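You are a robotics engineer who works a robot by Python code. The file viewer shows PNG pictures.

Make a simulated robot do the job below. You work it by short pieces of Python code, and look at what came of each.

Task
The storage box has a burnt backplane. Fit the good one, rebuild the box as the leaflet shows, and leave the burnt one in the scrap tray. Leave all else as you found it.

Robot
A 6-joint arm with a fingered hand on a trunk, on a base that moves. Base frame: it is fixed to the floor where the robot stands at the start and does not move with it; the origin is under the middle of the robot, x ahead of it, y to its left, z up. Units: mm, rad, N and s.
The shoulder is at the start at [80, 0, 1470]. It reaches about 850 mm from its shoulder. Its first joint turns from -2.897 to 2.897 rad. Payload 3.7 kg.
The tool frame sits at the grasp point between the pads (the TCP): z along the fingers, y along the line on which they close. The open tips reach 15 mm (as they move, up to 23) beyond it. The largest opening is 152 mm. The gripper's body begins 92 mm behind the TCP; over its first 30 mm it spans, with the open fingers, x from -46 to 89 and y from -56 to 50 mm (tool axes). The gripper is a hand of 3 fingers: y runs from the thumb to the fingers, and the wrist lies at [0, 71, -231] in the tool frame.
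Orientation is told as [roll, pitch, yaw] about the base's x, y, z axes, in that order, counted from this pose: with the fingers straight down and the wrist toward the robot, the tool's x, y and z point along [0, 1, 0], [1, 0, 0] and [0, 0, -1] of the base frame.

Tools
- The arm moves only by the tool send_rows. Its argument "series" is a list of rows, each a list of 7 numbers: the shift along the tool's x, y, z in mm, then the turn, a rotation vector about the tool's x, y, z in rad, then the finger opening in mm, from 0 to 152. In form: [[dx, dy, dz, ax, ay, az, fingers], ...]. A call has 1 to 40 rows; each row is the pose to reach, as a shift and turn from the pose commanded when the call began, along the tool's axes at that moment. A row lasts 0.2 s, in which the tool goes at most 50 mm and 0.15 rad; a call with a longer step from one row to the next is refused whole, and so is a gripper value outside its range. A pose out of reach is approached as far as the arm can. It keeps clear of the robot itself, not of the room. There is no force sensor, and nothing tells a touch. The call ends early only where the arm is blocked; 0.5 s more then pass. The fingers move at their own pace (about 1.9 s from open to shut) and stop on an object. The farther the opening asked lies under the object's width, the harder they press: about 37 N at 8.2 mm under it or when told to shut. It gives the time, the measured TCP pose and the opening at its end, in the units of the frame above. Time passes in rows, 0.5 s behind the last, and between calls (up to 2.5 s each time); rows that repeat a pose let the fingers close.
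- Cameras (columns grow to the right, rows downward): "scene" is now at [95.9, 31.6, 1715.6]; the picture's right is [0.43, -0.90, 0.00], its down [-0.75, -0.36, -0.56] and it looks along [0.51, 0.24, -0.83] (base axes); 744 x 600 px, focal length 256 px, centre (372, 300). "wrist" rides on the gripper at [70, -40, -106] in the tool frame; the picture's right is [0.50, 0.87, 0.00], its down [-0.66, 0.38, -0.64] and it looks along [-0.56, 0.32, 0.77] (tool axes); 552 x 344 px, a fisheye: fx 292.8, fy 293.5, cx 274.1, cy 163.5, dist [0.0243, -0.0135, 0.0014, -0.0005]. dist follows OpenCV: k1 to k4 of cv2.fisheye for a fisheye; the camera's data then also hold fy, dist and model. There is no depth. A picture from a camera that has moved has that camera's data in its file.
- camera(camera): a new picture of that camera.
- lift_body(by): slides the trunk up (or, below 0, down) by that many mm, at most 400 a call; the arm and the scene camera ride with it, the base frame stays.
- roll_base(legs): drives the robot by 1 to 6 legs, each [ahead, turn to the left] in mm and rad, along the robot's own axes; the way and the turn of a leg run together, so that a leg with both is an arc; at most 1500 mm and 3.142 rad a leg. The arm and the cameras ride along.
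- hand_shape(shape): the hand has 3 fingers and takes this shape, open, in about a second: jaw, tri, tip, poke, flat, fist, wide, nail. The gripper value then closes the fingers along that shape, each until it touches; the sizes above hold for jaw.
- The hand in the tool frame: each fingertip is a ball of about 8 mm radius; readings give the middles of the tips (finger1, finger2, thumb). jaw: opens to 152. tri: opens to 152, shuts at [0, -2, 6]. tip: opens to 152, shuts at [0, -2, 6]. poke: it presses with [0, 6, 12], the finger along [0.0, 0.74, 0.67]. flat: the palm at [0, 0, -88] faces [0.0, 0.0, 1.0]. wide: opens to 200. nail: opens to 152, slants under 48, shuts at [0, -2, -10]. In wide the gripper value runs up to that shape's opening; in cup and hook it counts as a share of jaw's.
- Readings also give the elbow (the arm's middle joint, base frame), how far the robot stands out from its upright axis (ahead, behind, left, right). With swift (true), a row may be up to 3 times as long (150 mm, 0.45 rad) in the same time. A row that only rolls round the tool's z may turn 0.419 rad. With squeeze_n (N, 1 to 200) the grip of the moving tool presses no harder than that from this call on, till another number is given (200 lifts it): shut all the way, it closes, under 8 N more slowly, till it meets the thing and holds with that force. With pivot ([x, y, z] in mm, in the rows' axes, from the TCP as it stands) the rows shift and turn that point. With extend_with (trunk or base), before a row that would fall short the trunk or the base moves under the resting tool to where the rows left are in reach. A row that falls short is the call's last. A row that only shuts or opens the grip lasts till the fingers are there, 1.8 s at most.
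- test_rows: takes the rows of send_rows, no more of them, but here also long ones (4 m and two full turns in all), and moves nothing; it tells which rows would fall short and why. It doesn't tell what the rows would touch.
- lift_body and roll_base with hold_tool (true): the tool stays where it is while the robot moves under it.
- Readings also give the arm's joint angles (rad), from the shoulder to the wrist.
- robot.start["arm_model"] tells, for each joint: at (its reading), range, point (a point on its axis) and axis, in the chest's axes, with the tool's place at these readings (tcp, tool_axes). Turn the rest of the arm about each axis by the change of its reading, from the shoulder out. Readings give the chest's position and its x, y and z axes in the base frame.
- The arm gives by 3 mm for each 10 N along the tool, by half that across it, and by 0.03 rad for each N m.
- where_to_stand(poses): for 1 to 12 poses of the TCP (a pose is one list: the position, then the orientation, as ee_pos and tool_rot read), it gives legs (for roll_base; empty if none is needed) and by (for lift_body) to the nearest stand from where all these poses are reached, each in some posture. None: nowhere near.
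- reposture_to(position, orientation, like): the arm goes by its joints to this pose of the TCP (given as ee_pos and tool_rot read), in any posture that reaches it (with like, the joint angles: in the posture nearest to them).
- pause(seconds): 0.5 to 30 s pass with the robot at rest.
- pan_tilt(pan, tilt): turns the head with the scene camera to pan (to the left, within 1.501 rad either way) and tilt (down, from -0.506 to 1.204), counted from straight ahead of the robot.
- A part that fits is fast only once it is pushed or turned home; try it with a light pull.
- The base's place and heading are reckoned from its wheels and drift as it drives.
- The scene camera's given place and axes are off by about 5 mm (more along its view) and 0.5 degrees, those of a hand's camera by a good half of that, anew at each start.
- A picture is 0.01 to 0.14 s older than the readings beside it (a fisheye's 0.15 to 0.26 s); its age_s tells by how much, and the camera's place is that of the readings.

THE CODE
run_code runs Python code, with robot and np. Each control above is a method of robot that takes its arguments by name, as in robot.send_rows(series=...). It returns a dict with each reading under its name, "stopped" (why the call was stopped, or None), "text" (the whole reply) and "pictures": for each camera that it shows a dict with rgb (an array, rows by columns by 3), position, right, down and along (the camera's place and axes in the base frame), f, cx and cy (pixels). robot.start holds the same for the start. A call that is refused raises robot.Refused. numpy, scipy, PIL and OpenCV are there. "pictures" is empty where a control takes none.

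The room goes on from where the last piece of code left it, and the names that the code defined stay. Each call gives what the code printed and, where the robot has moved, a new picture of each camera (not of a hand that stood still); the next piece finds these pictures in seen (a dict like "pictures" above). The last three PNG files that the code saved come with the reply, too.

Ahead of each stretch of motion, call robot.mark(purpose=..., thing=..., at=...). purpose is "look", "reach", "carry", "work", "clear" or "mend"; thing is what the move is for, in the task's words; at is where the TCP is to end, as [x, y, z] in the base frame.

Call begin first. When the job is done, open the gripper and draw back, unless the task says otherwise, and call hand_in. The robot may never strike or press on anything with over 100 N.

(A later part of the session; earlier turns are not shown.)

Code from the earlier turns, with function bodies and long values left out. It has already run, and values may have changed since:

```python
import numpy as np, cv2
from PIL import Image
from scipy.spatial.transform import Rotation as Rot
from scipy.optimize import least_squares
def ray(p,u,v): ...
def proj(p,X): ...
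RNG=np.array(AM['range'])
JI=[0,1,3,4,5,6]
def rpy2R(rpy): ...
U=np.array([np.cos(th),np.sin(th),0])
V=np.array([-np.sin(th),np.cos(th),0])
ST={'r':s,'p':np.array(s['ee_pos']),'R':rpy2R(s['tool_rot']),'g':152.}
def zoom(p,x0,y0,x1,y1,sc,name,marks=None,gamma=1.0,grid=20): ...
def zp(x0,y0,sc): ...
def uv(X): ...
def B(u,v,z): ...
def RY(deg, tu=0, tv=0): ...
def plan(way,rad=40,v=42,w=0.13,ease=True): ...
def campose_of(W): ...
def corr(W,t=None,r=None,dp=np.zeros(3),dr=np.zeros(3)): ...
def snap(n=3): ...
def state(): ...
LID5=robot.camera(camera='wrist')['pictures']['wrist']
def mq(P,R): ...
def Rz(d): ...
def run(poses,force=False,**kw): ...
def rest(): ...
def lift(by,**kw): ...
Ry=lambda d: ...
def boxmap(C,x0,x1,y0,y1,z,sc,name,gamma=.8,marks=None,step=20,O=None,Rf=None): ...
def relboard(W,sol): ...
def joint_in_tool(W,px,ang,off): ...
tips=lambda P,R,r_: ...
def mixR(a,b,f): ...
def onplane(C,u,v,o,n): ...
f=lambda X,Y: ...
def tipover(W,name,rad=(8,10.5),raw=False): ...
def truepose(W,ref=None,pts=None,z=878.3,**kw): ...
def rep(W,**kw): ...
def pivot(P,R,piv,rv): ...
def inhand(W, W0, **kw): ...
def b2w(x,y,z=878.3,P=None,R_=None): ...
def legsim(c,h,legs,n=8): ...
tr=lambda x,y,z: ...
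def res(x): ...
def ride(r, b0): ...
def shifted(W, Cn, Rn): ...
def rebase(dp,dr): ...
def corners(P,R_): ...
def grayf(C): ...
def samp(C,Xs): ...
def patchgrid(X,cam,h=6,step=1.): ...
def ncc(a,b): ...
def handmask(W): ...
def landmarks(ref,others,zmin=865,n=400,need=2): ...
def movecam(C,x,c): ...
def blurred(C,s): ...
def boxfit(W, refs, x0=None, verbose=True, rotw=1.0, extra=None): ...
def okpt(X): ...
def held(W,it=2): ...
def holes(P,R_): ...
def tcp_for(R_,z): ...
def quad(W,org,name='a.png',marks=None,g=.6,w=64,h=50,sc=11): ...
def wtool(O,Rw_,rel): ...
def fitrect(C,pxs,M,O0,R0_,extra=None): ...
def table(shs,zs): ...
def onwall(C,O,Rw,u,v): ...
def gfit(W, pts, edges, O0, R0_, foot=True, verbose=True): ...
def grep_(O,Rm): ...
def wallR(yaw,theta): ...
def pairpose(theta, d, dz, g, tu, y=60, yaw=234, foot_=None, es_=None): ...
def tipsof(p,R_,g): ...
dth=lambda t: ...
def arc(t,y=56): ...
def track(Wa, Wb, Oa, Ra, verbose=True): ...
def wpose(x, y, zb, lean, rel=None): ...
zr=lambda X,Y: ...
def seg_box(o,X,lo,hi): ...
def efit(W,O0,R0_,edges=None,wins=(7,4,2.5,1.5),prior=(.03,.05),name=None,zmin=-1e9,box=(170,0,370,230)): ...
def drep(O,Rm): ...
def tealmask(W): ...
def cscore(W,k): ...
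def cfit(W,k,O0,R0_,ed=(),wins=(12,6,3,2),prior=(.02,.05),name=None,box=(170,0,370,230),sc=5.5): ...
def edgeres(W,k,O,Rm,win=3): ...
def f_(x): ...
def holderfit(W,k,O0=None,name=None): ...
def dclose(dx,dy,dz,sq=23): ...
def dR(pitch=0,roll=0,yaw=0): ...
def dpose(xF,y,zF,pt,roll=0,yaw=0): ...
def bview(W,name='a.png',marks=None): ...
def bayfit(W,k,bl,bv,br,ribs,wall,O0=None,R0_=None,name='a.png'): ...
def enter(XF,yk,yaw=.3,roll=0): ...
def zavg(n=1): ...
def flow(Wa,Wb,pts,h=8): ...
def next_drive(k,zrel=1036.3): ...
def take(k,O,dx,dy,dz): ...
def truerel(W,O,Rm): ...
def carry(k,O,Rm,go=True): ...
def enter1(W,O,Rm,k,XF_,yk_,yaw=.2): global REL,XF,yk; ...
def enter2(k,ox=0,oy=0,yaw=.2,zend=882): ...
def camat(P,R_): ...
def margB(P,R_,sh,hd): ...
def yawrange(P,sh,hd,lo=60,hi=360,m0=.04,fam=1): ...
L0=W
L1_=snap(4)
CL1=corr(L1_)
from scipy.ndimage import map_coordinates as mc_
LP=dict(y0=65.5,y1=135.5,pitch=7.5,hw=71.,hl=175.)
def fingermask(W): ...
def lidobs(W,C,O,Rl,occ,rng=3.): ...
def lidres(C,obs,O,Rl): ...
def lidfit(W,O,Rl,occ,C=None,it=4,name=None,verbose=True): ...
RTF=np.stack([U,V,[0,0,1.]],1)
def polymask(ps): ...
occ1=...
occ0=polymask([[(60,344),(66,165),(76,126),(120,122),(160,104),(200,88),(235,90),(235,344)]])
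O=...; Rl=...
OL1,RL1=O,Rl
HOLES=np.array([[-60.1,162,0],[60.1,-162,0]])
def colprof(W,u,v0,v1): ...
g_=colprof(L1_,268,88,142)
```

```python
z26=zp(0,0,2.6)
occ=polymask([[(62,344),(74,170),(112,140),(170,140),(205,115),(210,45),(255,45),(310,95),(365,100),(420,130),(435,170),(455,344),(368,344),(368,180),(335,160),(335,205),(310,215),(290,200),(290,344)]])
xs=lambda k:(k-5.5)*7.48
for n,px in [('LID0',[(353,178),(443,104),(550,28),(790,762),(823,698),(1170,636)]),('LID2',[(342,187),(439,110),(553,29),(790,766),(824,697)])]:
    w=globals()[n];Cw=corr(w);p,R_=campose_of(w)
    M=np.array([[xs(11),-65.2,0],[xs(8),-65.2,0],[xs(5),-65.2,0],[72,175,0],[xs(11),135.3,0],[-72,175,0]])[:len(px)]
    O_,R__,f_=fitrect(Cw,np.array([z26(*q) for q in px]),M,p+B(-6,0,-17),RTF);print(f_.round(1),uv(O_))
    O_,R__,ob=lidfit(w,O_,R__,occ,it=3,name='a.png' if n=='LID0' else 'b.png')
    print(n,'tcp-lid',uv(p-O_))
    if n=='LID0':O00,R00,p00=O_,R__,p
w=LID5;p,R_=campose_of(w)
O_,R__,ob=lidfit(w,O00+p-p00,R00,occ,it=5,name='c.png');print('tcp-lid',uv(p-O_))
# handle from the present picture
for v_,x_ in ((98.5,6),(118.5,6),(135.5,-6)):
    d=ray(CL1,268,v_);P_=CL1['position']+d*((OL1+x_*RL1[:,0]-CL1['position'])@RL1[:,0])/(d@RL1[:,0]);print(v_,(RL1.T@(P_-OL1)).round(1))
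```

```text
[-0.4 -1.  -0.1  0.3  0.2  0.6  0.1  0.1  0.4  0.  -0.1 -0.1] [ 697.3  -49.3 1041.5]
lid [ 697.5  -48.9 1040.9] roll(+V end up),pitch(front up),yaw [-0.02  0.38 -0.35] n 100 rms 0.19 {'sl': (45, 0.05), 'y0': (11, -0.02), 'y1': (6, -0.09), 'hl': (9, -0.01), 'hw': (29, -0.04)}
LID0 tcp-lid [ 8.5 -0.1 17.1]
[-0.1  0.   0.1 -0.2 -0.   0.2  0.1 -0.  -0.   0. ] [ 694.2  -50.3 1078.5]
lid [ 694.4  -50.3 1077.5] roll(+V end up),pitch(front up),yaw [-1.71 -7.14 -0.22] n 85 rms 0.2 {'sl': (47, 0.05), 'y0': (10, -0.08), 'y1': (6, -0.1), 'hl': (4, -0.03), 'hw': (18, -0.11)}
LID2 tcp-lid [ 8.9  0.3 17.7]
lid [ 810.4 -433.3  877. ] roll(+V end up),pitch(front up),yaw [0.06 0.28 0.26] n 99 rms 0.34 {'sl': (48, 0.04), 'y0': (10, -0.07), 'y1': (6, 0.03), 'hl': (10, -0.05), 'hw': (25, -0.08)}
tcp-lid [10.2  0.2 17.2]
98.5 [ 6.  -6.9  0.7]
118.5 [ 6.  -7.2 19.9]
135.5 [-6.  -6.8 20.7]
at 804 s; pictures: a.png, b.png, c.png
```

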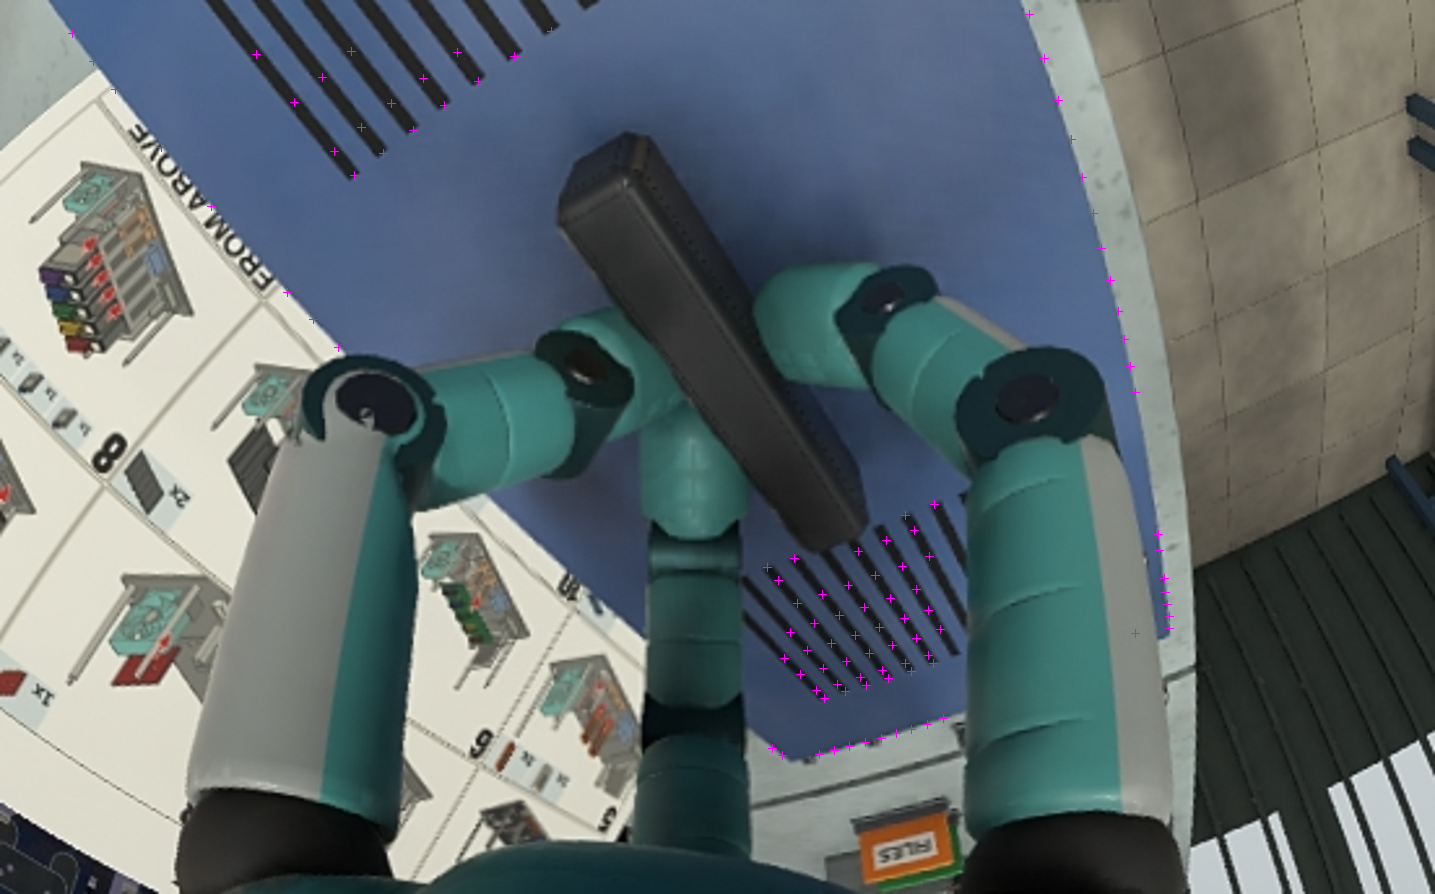

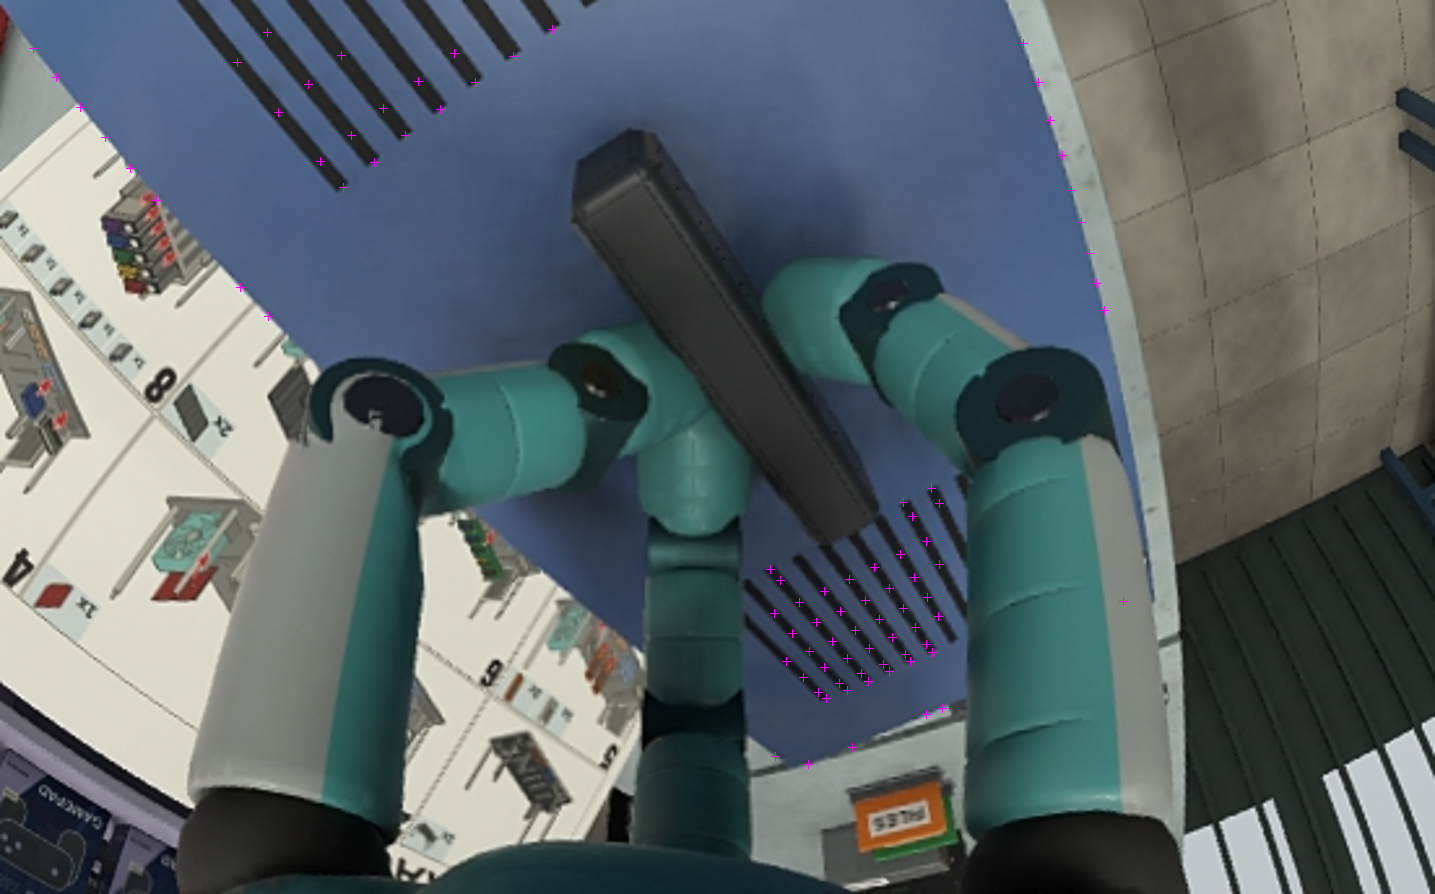

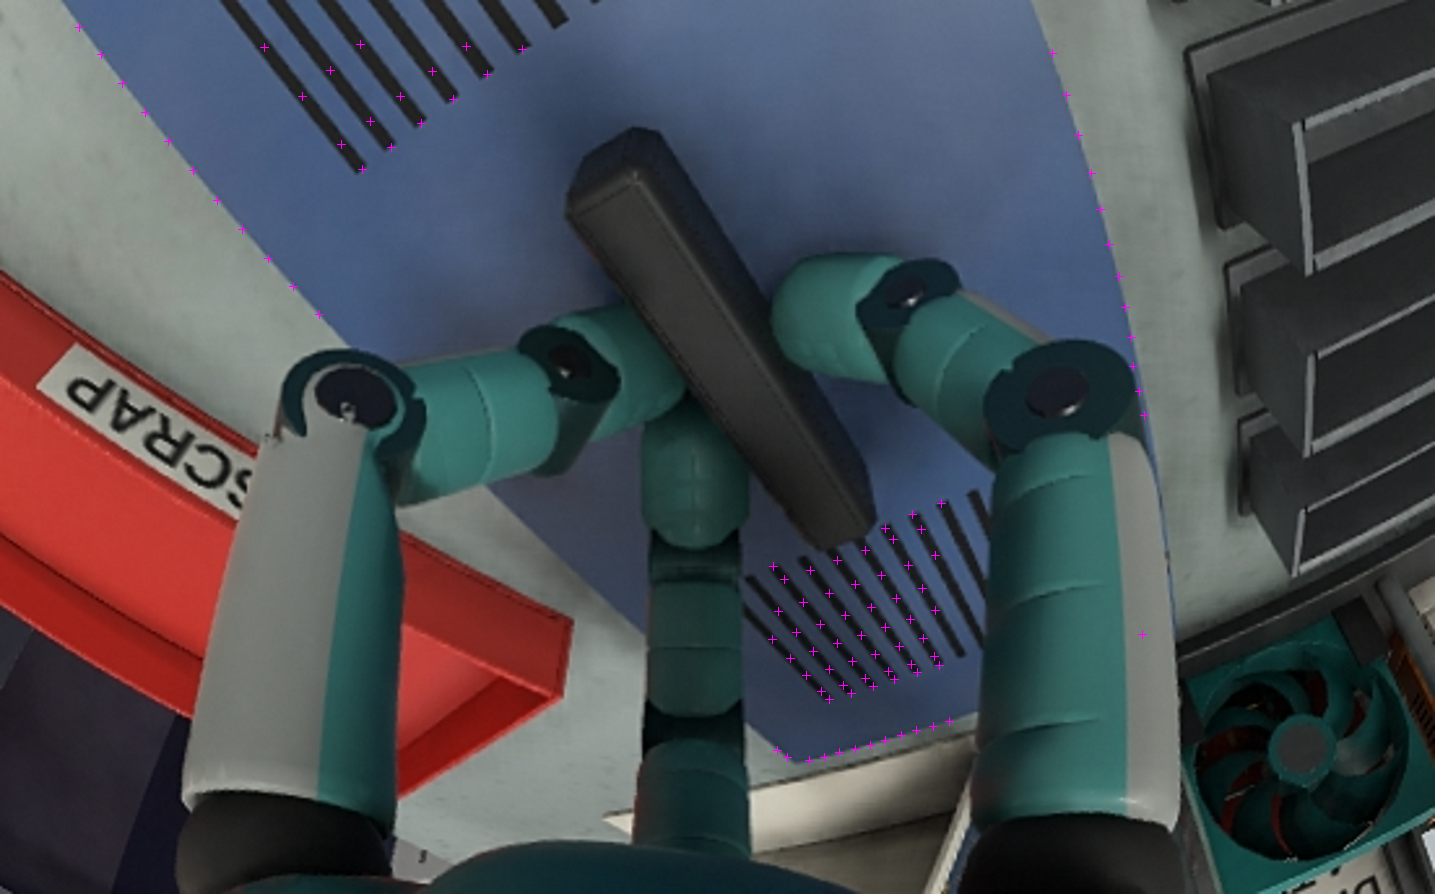

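```python
STB=B(761,-212.5,1052);STF=B(642,111.5,1052);OC=(STB+STF)/2
for dv in (0,-4,-8):
    Rt=RY(240,-7);rel=np.array([10.5,dv,17.])
    for dy,dz,du in ((0,3,0),(-6,12,0),(-8,15,0),(-10,20,0)):
        Rl_=RTF@Rz(dy);Ol=OC+B(du,0,dz);P_=Ol+Rl_@rel;Cc=camat(P_,Rz(dy)@Rt)
        out=[]
        for S_ in (STF,STB):
            d=S_-Cc['position'];t=(Ol[2]-Cc['position'][2])/d[2];m=Rl_.T@(Cc['position']+d*t-Ol)
            out.append((proj(Cc,S_)[0].round(0),m[:2].round(0)))
        print(dv,dy,dz,'holes',proj(Cc,Ol+HOLES@Rl_.T).round(0).tolist(),out)
```

```text
0 0 3 holes [[70.0, 203.0], [553.0, 77.0]] [(array([ 71., 200.]), array([-55., 158.])), (array([550.,  75.]), array([  61., -158.]))]
0 -6 12 holes [[70.0, 203.0], [553.0, 77.0]] [(array([ 90., 203.]), array([-58., 139.])), (array([544.,  41.]), array([  79., -140.]))]
0 -8 15 holes [[70.0, 203.0], [553.0, 77.0]] [(array([ 96., 204.]), array([-59., 134.])), (array([542.,  29.]), array([  85., -134.]))]
0 -10 20 holes [[70.0, 203.0], [553.0, 77.0]] [(array([103., 204.]), array([-57., 126.])), (array([536.,  16.]), array([  90., -127.]))]
-4 0 3 holes [[67.0, 203.0], [549.0, 76.0]] [(array([ 68., 200.]), array([-55., 158.])), (array([546.,  74.]), array([  61., -158.]))]
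-4 -6 12 holes [[67.0, 203.0], [549.0, 76.0]] [(array([ 87., 203.]), array([-58., 139.])), (array([540.,  39.]), array([  79., -141.]))]
-4 -8 15 holes [[67.0, 203.0], [549.0, 76.0]] [(array([ 93., 204.]), array([-59., 133.])), (array([538.,  28.]), array([  85., -135.]))]
-4 -10 20 holes [[67.0, 203.0], [549.0, 76.0]] [(array([100., 203.]), array([-57., 125.])), (array([532.,  14.]), array([  90., -128.]))]
-8 0 3 holes [[63.0, 203.0], [546.0, 75.0]] [(array([ 64., 199.]), array([-55., 157.])), (array([542.,  73.]), array([  61., -158.]))]
-8 -6 12 holes [[63.0, 203.0], [546.0, 75.0]] [(array([ 83., 203.]), array([-58., 139.])), (array([536.,  38.]), array([  79., -141.]))]
-8 -8 15 holes [[63.0, 203.0], [546.0, 75.0]] [(array([ 89., 204.]), array([-59., 133.])), (array([533.,  26.]), array([  85., -135.]))]
-8 -10 20 holes [[63.0, 203.0], [546.0, 75.0]] [(array([ 96., 203.]), array([-57., 125.])), (array([528.,  13.]), array([  90., -128.]))]
at 804 s; pictures: none, as the robot has not moved
```

```python
poses=plan([(B(825.8,-435.6,912),RY(241.1,-6.7),44.),(B(825.8,-435.6,899.5),RY(241.1,-6.7),44.)],rad=8,v=12)
r=run(poses);rest();state()
L2_=snap(4)
O,Rl,obs=lidfit(L2_,OL1,RL1,occ1,name='a.png')
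p,R_=campose_of(L2_);print('tcp in lid',(Rl.T@(p-O)).round(1),'rot',np.degrees(Rot.from_matrix(Rl.T@R_@RY(240,-7).T@RTF).as_rotvec()).round(2))
```

```text
rows 5 margin 0.168 max dq 0.03 bad [] q end [-0.42  0.99  0.    0.71  0.65 -1.77  1.69]
{'stopped': None, 't': 805.4, 'finger_gap': 43.2, 'joint angles': [-0.424, 0.986, 0.0, 0.714, 0.644, -1.772, 1.702], 'robot x, y, heading': [307.6, -77.0, -0.738]} chest z 1292.1
meas-cmd uv [-0.5 -0.1 -0.9] [-0.006  0.009 -0.007]
tcp [ 825.4 -435.6  898.8] cmd [ 825.8 -435.6  899.5] rot err [-0.006  0.009 -0.007] gap 43.2 [[26.0, 14.6, 6.0], [-26.2, 15.3, 6.1], [-0.2, -29.7, 6.3]]
lid [ 814.  -433.7  878.4] roll(+V end up),pitch(front up),yaw [-0.04  0.06  0.54] n 156 rms 0.21 {'sl': (55, -0.08), 'y0': (9, -0.06), 'y1': (17, -0.07), 'hl': (32, -0.04), 'hw': (43, 0.07)}
tcp in lid [ 9.3 -1.5 20.2] rot [-0.13  0.33  0.15]
at 806 s; pictures: scene, wrist, a.png
```

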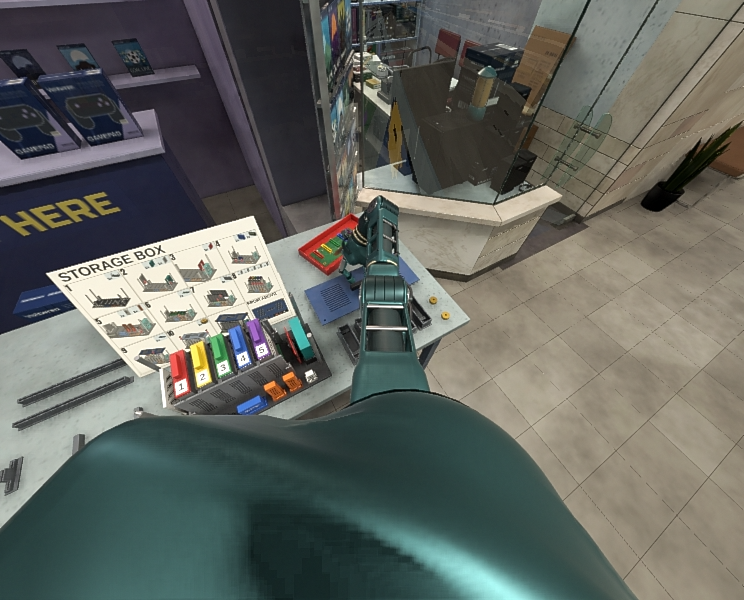

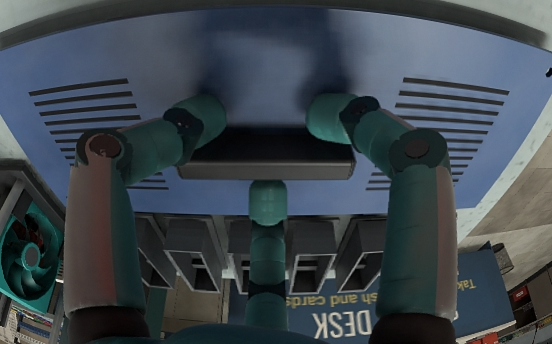

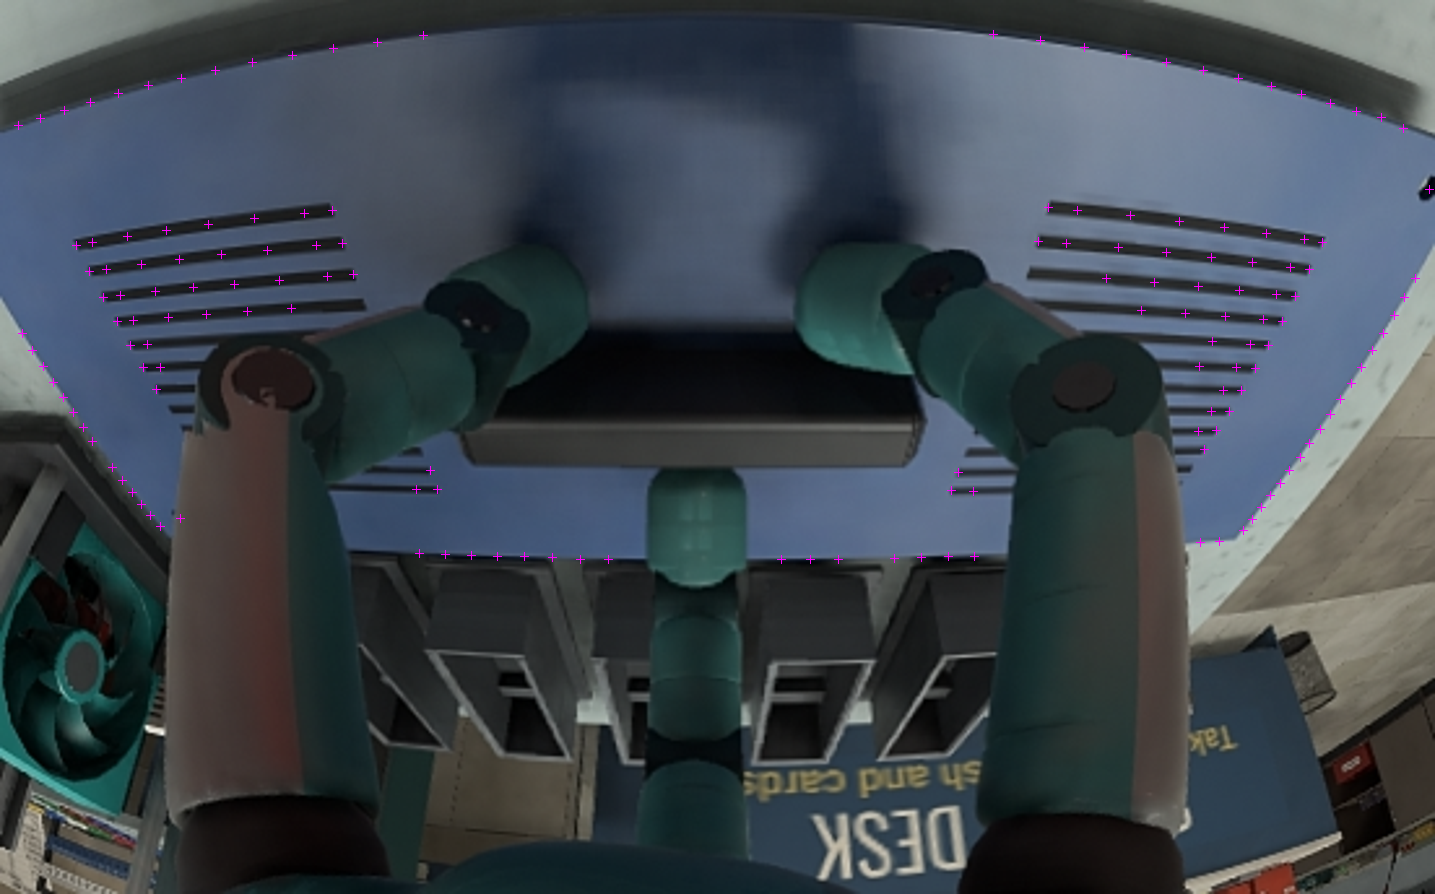

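```python
P_=ST['p']+B(1.1,-2.5,-3);R_=ST['R']
r=run([(P_,R_,38.),(P_,R_,0.),(P_,R_,0.)],squeeze_n=22);rest();state()
L3_=snap(4)
occ2=polymask([[(68,344),(76,190),(84,170),(110,138),(170,135),(200,112),(250,105),(300,105),(345,112),(380,135),(420,140),(440,175),(450,344),(365,344),(368,200),(345,185),(295,185),(295,344),(243,344),(243,185),(190,185),(160,200),(160,344)]])
O,Rl,obs=lidfit(L3_,O,Rl,occ2,name='a.png')
def inlid(W,O,Rl):
    p,R_=campose_of(W);print('tcp in lid',(Rl.T@(p-O)).round(1),'tool rot in lid',np.degrees(Rot.from_matrix(Rl.T@R_@RY(240,-7).T@RTF).as_rotvec()).round(2));return R_.T@(O-p),R_.T@Rl
rel3=inlid(L3_,O,Rl)
```

```text
rows 3 margin 0.258 max dq 0.05 bad [] q end [-0.42  1.    0.    0.67  0.65 -1.75  1.67]
{'stopped': None, 't': 807.1, 'finger_gap': 30.7, 'joint angles': [-0.421, 1.004, 0.0, 0.663, 0.641, -1.747, 1.677], 'robot x, y, heading': [307.6, -77.0, -0.738]} chest z 1292.2
meas-cmd uv [ 0.3 -1.  -2.2] [-0.007  0.008 -0.005]
tcp [ 827.3 -439.1  894.7] cmd [ 826.9 -438.1  896.5] rot err [-0.006  0.009 -0.005] gap 29.1 [[10.9, 5.7, 1.5], [-18.5, 11.1, 4.1], [-0.5, -11.6, 0.5]]
lid [ 814.4 -435.8  878.6] roll(+V end up),pitch(front up),yaw [ 0.32 -0.76  1.36] n 153 rms 1.28 {'sl': (76, -0.37), 'y0': (8, 0.45), 'y1': (20, -0.95), 'hl': (28, 0.03), 'hw': (21, 0.3)}
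tcp in lid [11.2 -3.3 16.4] tool rot in lid [-0.5   0.97 -0.66]
at 808 s; pictures: scene, wrist, a.png
```

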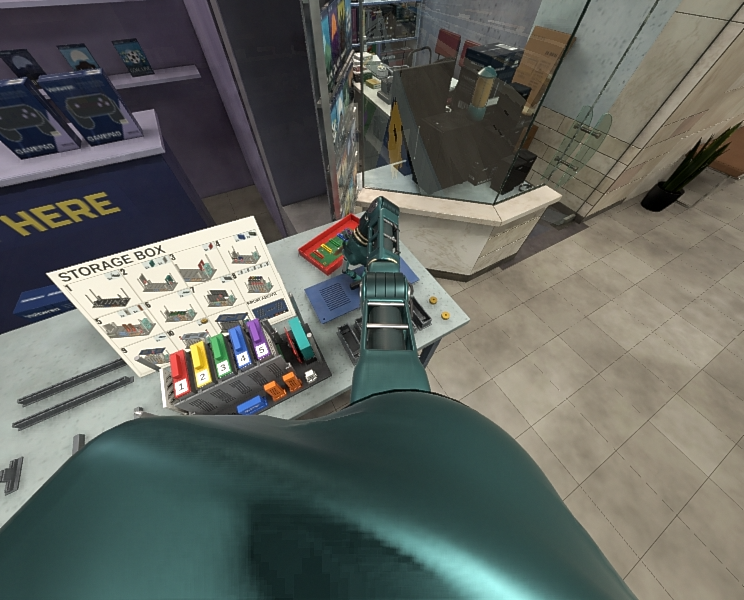

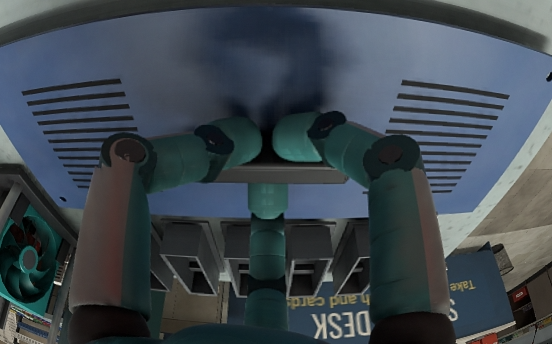

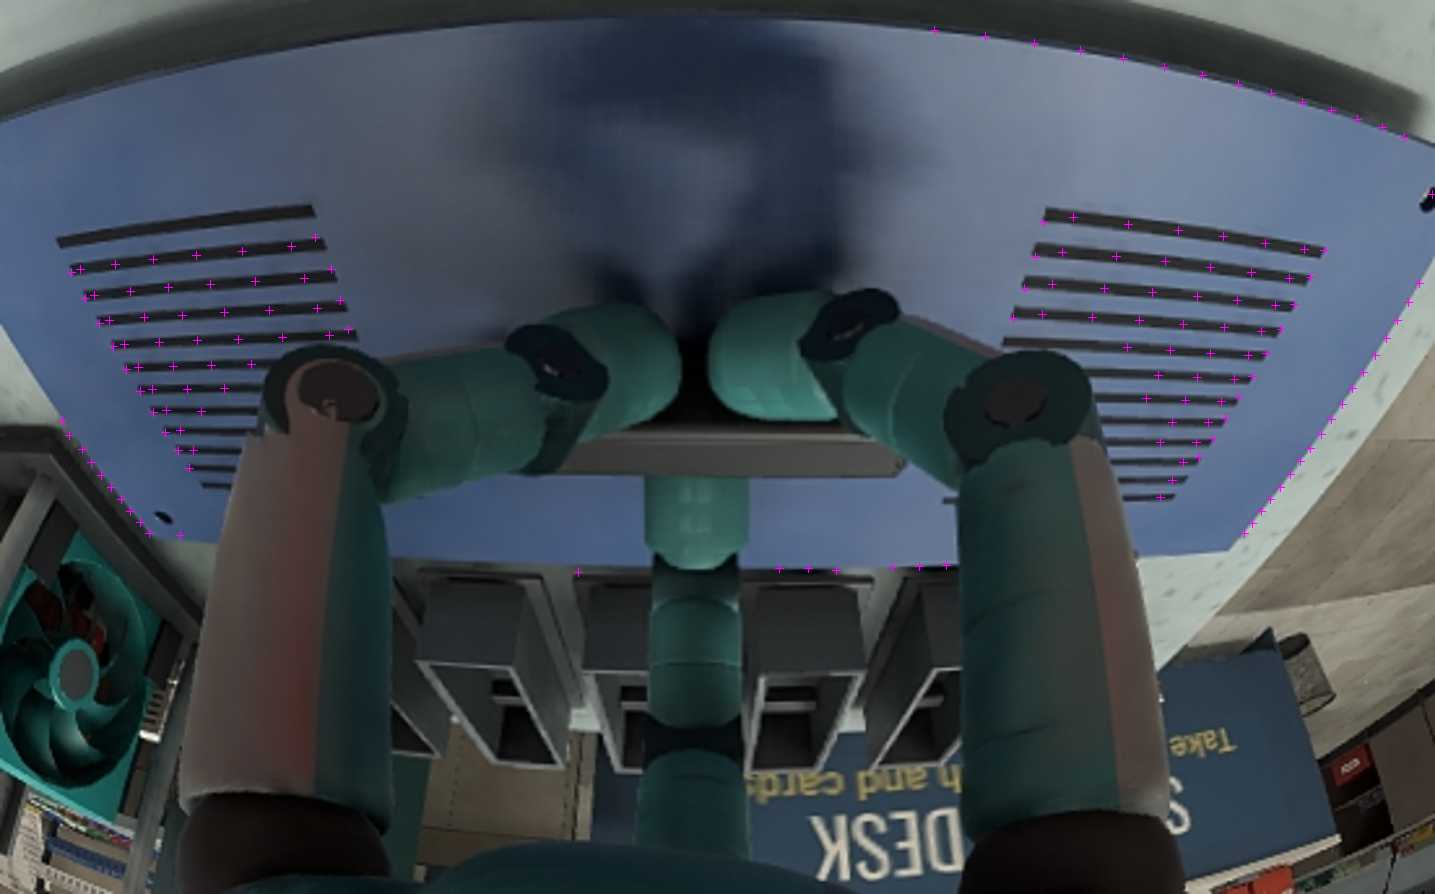

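```python
M6=np.array([[xs(11),65.2,0],[xs(11),135.3,0],[xs(11),-65.2,0],[xs(11),-135.3,0],HOLES[0],[-72,-175,0]])
O3_,R3_,f_=fitrect(corr(L3_),np.array([z26(*q) for q in [(313,211),(58,243),(1045,214),(1325,251),(163,518),(1228,550)]]),M6,O,Rl);print(f_.round(1))
O3_,R3_,obs=lidfit(L3_,O3_,R3_,occ2);rel3=inlid(L3_,O3_,R3_)
robot.mark(purpose='carry',thing='lid',at=list(OC+B(10.5,-4,6)))
r=run([(ST['p']+[0,0,d_],ST['R'],0.) for d_ in (2,6,11,16,20,22)]);rest();state()
L4_=snap(4)
def fromrel(W,rel):
    p,R_=campose_of(W);return p+R_@rel[0],R_@rel[1]
O,Rl,obs=lidfit(L4_,*fromrel(L4_,rel3),occ2,name='a.png');rel4=inlid(L4_,O,Rl)
```

```text
[ 0.1 -0.3 -0.5  0.1  0.1 -0.2 -0.4  0.3  0.6  0.   0.2  0.1]
lid [ 817.3 -435.   878.1] roll(+V end up),pitch(front up),yaw [-0.06  0.02 -0.26] n 187 rms 0.2 {'sl': (81, -0.06), 'y0': (10, 0.08), 'y1': (23, -0.08), 'hl': (31, -0.06), 'hw': (42, 0.06)}
tcp in lid [ 8.2 -3.9 17.1] tool rot in lid [-0.13  0.18  0.97]
rows 6 margin 0.193 max dq 0.02 bad [] q end [-0.42  1.    0.    0.75  0.66 -1.81  1.72]
{'stopped': None, 't': 809.3, 'finger_gap': 28.7, 'joint angles': [-0.421, 1.012, 0.0, 0.728, 0.649, -1.805, 1.723], 'robot x, y, heading': [307.6, -77.0, -0.738]} chest z 1292.3
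meas-cmd uv [ 1.3 -1.3 -2. ] [-0.006  0.009 -0.007]
tcp [ 828.2 -439.4  916.5] cmd [ 826.9 -438.1  918.5] rot err [-0.006  0.009 -0.007] gap 28.7 [[8.2, 5.3, 0.8], [-18.5, 11.1, 4.1], [-0.1, -9.8, -0.3]]
lid [ 818.1 -435.9  900.6] roll(+V end up),pitch(front up),yaw [ 0.34  1.09 -1.33] n 187 rms 0.36 {'sl': (78, -0.07), 'y0': (9, -0.06), 'y1': (23, -0.12), 'hl': (31, -0.03), 'hw': (46, 0.04)}
tcp in lid [ 8.7 -3.6 17.6] tool rot in lid [-0.43 -0.81  2.1 ]
at 810 s; pictures: scene, wrist, a.png
```

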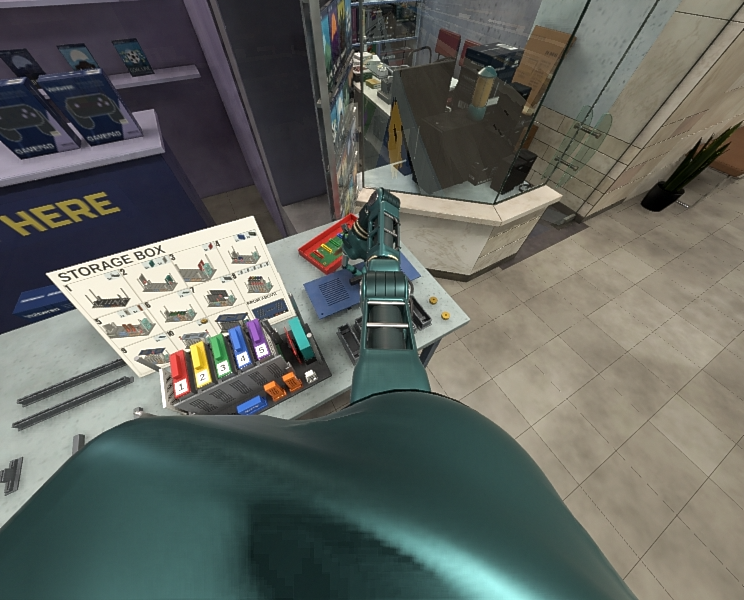

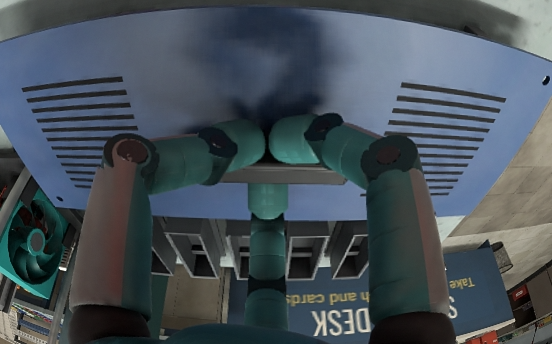

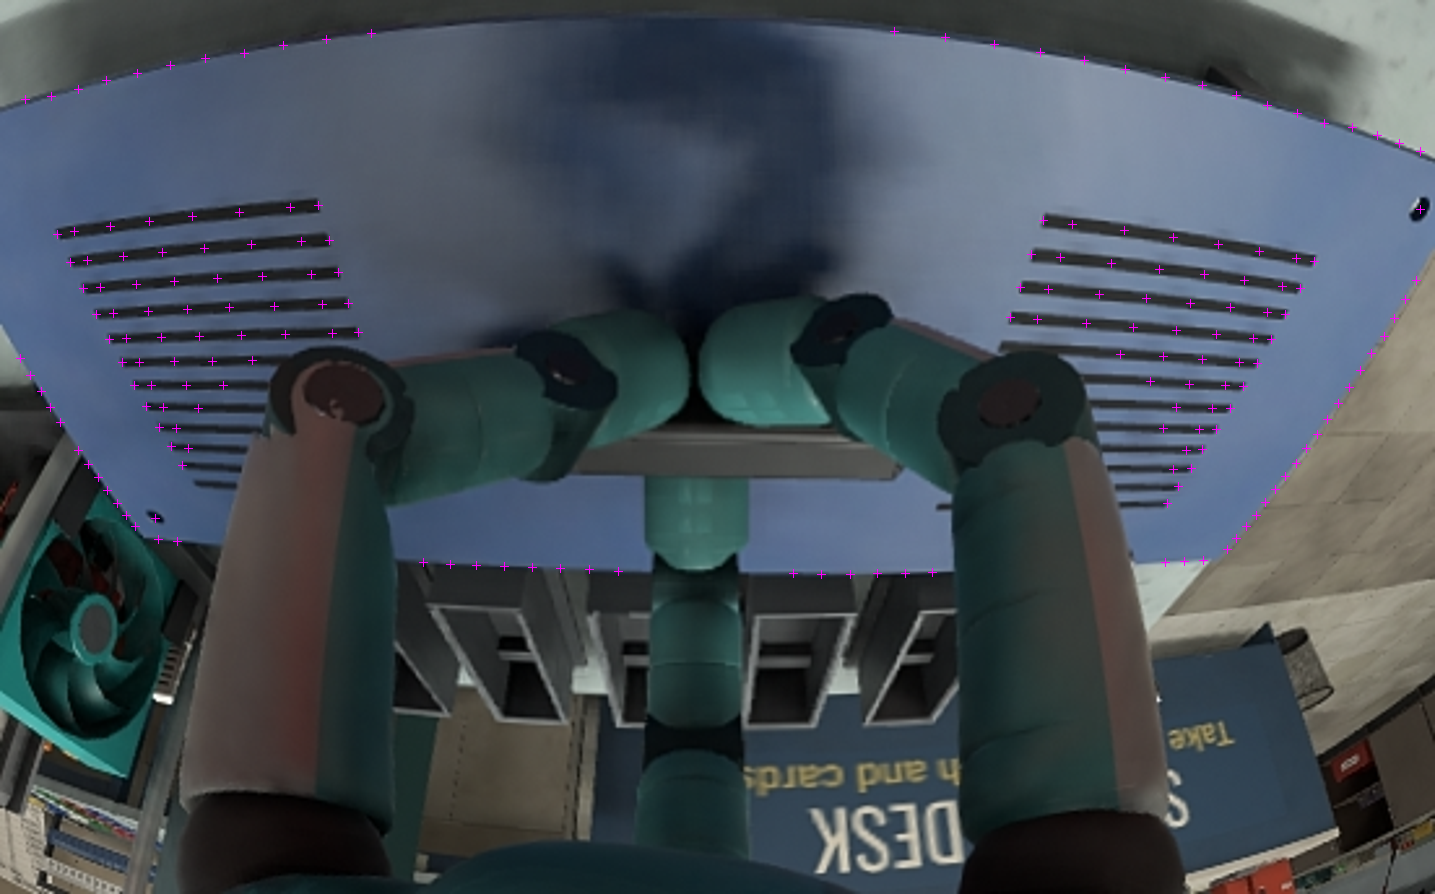

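```python
r=lift(187)
def toolat(rel,O,Rl):
    R_=Rl@rel[1].T;return O-R_@rel[0],R_
def rerr():
    r=ST['r'];return np.array(r['ee_pos'])-ST['p'],rpy2R(r['tool_rot'])@ST['R'].T
dp,dR=rerr()
P_,R_=toolat(rel4,OC+B(-18,-48,19),RTF)
R_=dR.T@R_
poses=plan([(P_+B(35,-130,10),R_,0.),(P_,R_,0.)],rad=80,v=30)
r=run(poses);rest();state()
L5_=snap(6)
O,Rl,obs=lidfit(L5_,*fromrel(L5_,rel4),occ2,name='a.png');rel5=inlid(L5_,O,Rl);O5l,R5l=O,Rl
C5l=corr(L5_);print(proj(C5l,[STF,STB]))
```

```text
lift None 185.8 [-838.0, 2.0]
rows 15 margin -0.037 max dq 0.17 bad [4, 5, 6, 7, 8, 9] q end [-1.08  0.32  0.    2.01  0.6  -1.92  2.54]
Traceback (most recent call last):
  File "code388", line 10, in <module>
    r=run(poses);rest();state()
  File "code149", line 16, in run
    if not check(poses) and not force: raise Exception('path not feasible')
                                       ^^^^^^^^^^^^^^^^^^^^^^^^^^^^^^^^^^^^
Exception: path not feasible
at 813 s; pictures: scene, wrist
```

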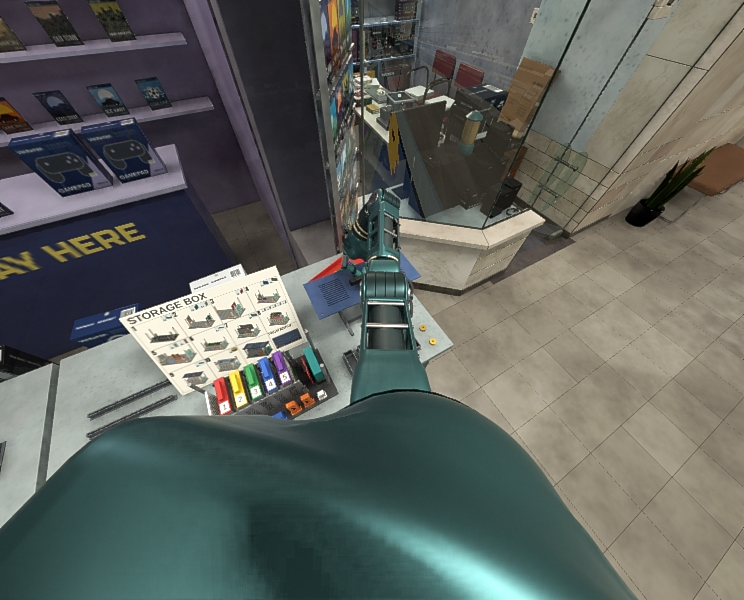

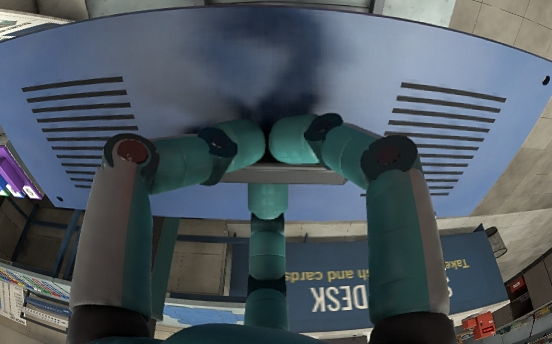

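```python
print(RNG,JI)
print([(tuple(uv(p)),mq(p,R__)) for p,R__,g in poses])
for du,dv,dz,dy in [(35,-130,0,0),(70,-130,0,0),(90,-100,0,0),(100,-100,-3,0),(35,-130,0,-8),(35,-130,0,8),(70,-130,0,-8),(110,-80,0,0)]:
    ps=plan([(P_+B(du,dv,dz),Rz(dy)@R_,0.),(P_,R_,0.)],rad=80,v=30)
    print(du,dv,dz,dy,min(mq(p,R__)[0] for p,R__,g in ps))
```

```text
[[-2.862  2.862]
 [-1.152  2.164]
 [ 0.     0.   ]
 [ 0.035  2.566]
 [-2.862  2.862]
 [-2.007  0.96 ]
 [-3.002  3.002]] [0, 1, 3, 4, 5, 6]
[((np.float64(822.7), np.float64(-429.4), np.float64(1105.2)), (np.float64(0.15), 4)), ((np.float64(813.7), np.float64(-410.9), np.float64(1104.6)), (np.float64(0.1), 4)), ((np.float64(801.7), np.float64(-386.1), np.float64(1103.7)), (np.float64(0.05), 4)), ((np.float64(789.7), np.float64(-361.3), np.float64(1102.9)), (np.float64(0.01), 4)), ((np.float64(777.7), np.float64(-336.5), np.float64(1102.1)), (np.float64(-0.01), 4)), ((np.float64(765.7), np.float64(-311.8), np.float64(1101.2)), (np.float64(-0.03), 4)), ((np.float64(754.0), np.float64(-286.9), np.float64(1100.4)), (np.float64(-0.04), 4)), ((np.float64(742.9), np.float64(-261.7), np.float64(1099.3)), (np.float64(-0.04), 4)), ((np.float64(732.7), np.float64(-236.2), np.float64(1098.0)), (np.float64(-0.03), 4)), ((np.float64(723.3), np.float64(-210.3), np.float64(1096.5)), (np.float64(-0.02), 4)), ((np.float64(714.8), np.float64(-184.2), np.float64(1094.8)), (np.float64(0.0), 4)), ((np.float64(707.2), np.float64(-157.8), np.float64(1092.8)), (np.float64(0.02), 4)), ((np.float64(700.0), np.float64(-131.3), np.float64(1090.8)), (np.float64(0.05), 4)), ((np.float64(694.7), np.float64(-111.4), np.float64(1089.3)), (np.float64(0.08), 4)), ((np.float64(692.2), np.float64(-102.1), np.float64(1088.6)), (np.float64(0.09), 4))]
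35 -130 0 0 -0.02
70 -130 0 0 0.03
90 -100 0 0 0.07
100 -100 -3 0 0.09
35 -130 0 -8 0.02
35 -130 0 8 -0.07
70 -130 0 -8 0.07
110 -80 0 0 0.09
at 813 s; pictures: none, as the robot has not moved
```

```python
poses=plan([(P_+B(90,-100,2),R_,0.),(P_,R_,0.)],rad=80,v=30)
r=run(poses);rest();state()
L5_=snap(6)
O,Rl,obs=lidfit(L5_,*fromrel(L5_,rel4),occ2,name='a.png');rel5=inlid(L5_,O,Rl);O5l,R5l=O,Rl
C5l=corr(L5_);print(proj(C5l,[STF,STB]))
```

```text
rows 15 margin 0.069 max dq 0.14 bad [] q end [-1.08  0.32  0.    2.01  0.6  -1.92  2.54]
{'stopped': None, 't': 816.0, 'finger_gap': 28.3, 'joint angles': [-1.089, 0.333, 0.0, 1.993, 0.592, -1.92, 2.546], 'robot x, y, heading': [307.6, -77.0, -0.738]} chest z 1478.1
meas-cmd uv [ 1.9  0.7 -1.1] [-0.011  0.013 -0.003]
tcp [ 694.4 -101.6 1087.5] cmd [ 692.2 -102.1 1088.6] rot err [-0.011  0.013 -0.003] gap 28.3 [[8.2, 5.3, 0.8], [-18.5, 11.1, 4.1], [-0.1, -9.8, -0.3]]
lid [ 685.5  -98.1 1069.1] roll(+V end up),pitch(front up),yaw [-0.29  0.66  0.02] n 177 rms 0.41 {'sl': (78, -0.09), 'y0': (9, -0.06), 'y1': (23, -0.09), 'hl': (30, -0.03), 'hw': (37, 0.3)}
tcp in lid [ 8.6 -3.7 17.7] tool rot in lid [-0.24 -1.22  2.16]
[[ 20.84  167.088]
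 [485.682  24.62 ]]
at 817 s; pictures: scene, wrist, a.png
```

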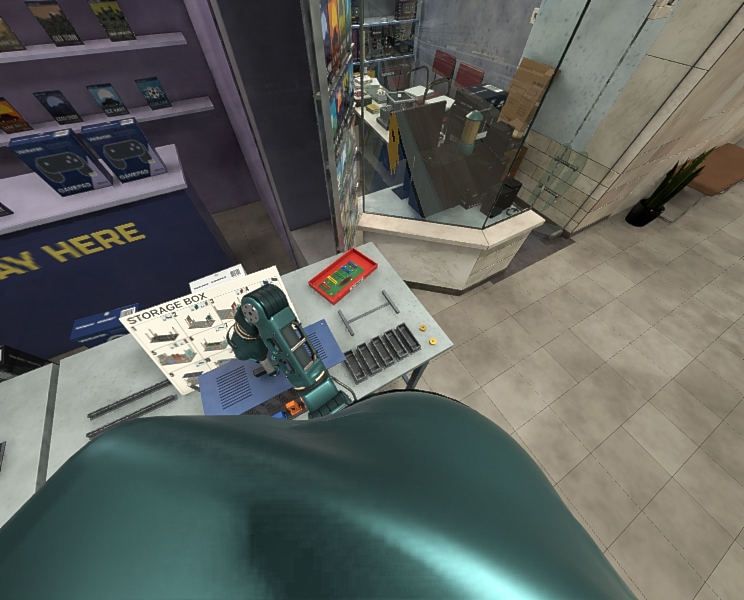

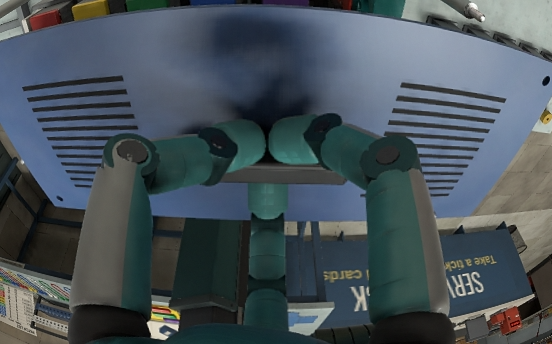

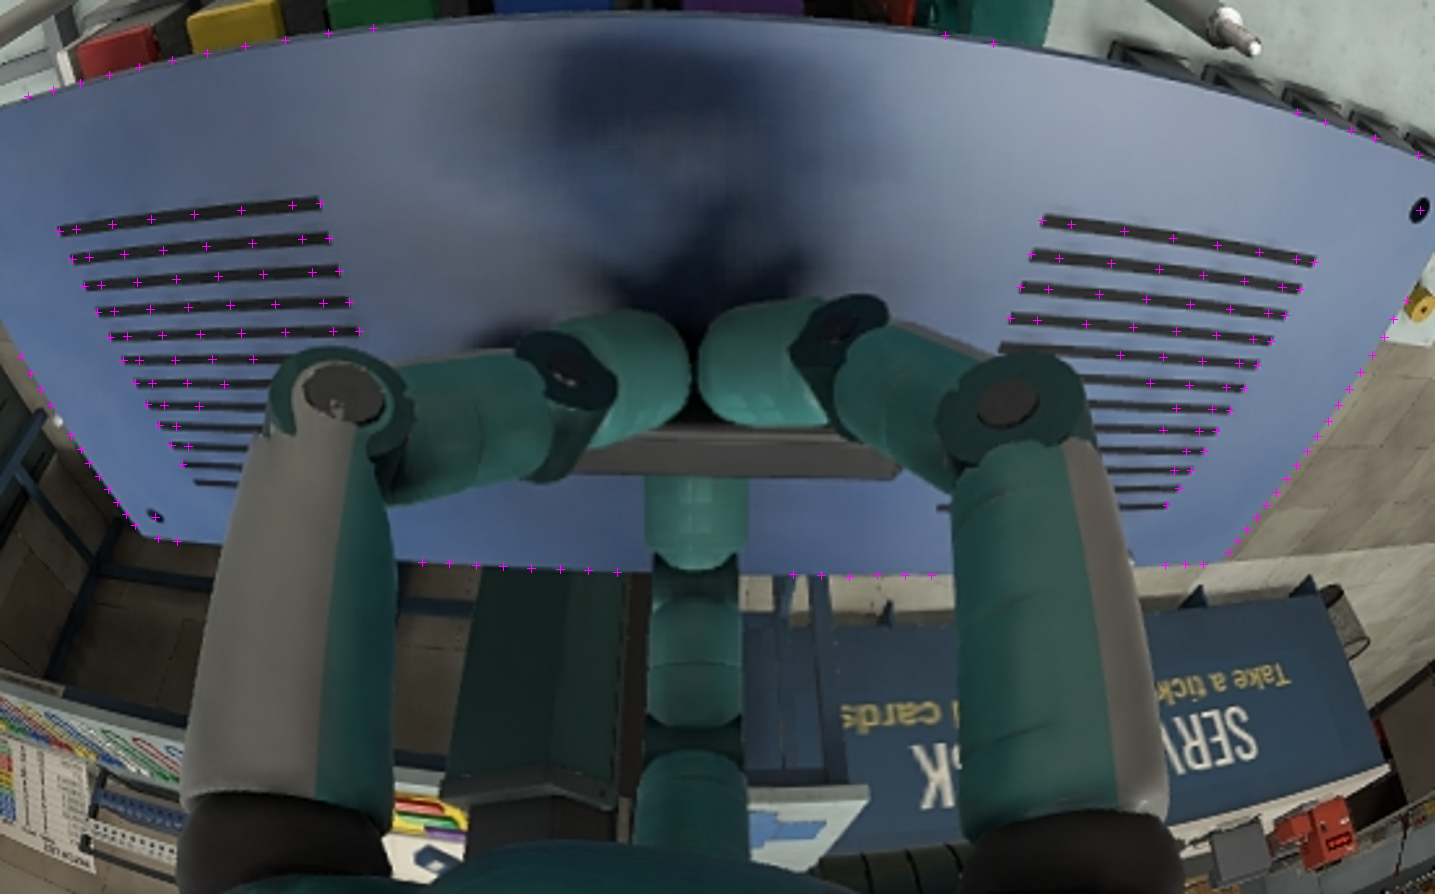

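```python
L5b=snap(10)
ims=[]
for (x0,y0) in [(6,148),(458,0),(44,184),(520,66)]:
    zoom(L5b,x0,y0,x0+32,y0+28,22,'a.png',gamma=.7,grid=5);ims.append(np.array(Image.open('a.png')))
Image.fromarray(np.vstack([np.hstack(ims[:2]),np.hstack(ims[2:])])).save('a.png')
print(np.round(L5b['rgb'][157:167,17:28].mean(2)).astype(int))
print(np.round(L5b['rgb'][12:24,476:488].mean(2)).astype(int))
print(proj(C5l,O5l+HOLES@R5l.T))
```

```text
[[ 86  90  88  94 114 116 116 118 118 118 118]
 [ 54  89  89  86 111 114 115 118 118 118 118]
 [ 30  66  88  86 123 124 112 116 118 119 119]
 [ 32  60  91 104 150 162 131 113 118 119 119]
 [ 43  91  94 123 171 193 196 117 117 118 119]
 [ 71  95  92 114 171 194 224 125 116 118 119]
 [ 87  89  90 101 135 176 152 110 114 118 118]
 [ 87  85  87  89  96 125  92  92 107 118 119]
 [ 84  84  82  88  87  89  89  93  96 113 119]
 [ 64  86  79  84  88  90  92  93  91  98 118]]
[[149 163 159 150 153 167 168 167 164 163 166 168]
 [141 164 160 174 188 162 167 171 168 169 168 168]
 [109 138 164 163 163 179 151 123 171 173 171 170]
 [103 121 135 144 137 136 139  82 127 174 171 172]
 [ 94 111 113 103 124 173 210 193  86 169 171 171]
 [ 70  95  98  93 116 230 252 251 218 162 171 170]
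 [ 56  72  79  81 135 208 244 250 233 163 168 170]
 [ 79  58  63  61  90 163 242 250 219 165 169 169]
 [155  94  59  48  54 151 233 222 188 162 169 170]
 [154 150 138  65  34  94 147 166 150 164 168 168]
 [148 141 143 154 134 119 153 155 154 163 165 163]
 [139 137 132 139 146 149 151 152 155 159 163 164]]
[[ 59.315 198.463]
 [545.927  80.572]]
at 817 s; pictures: a.png
```

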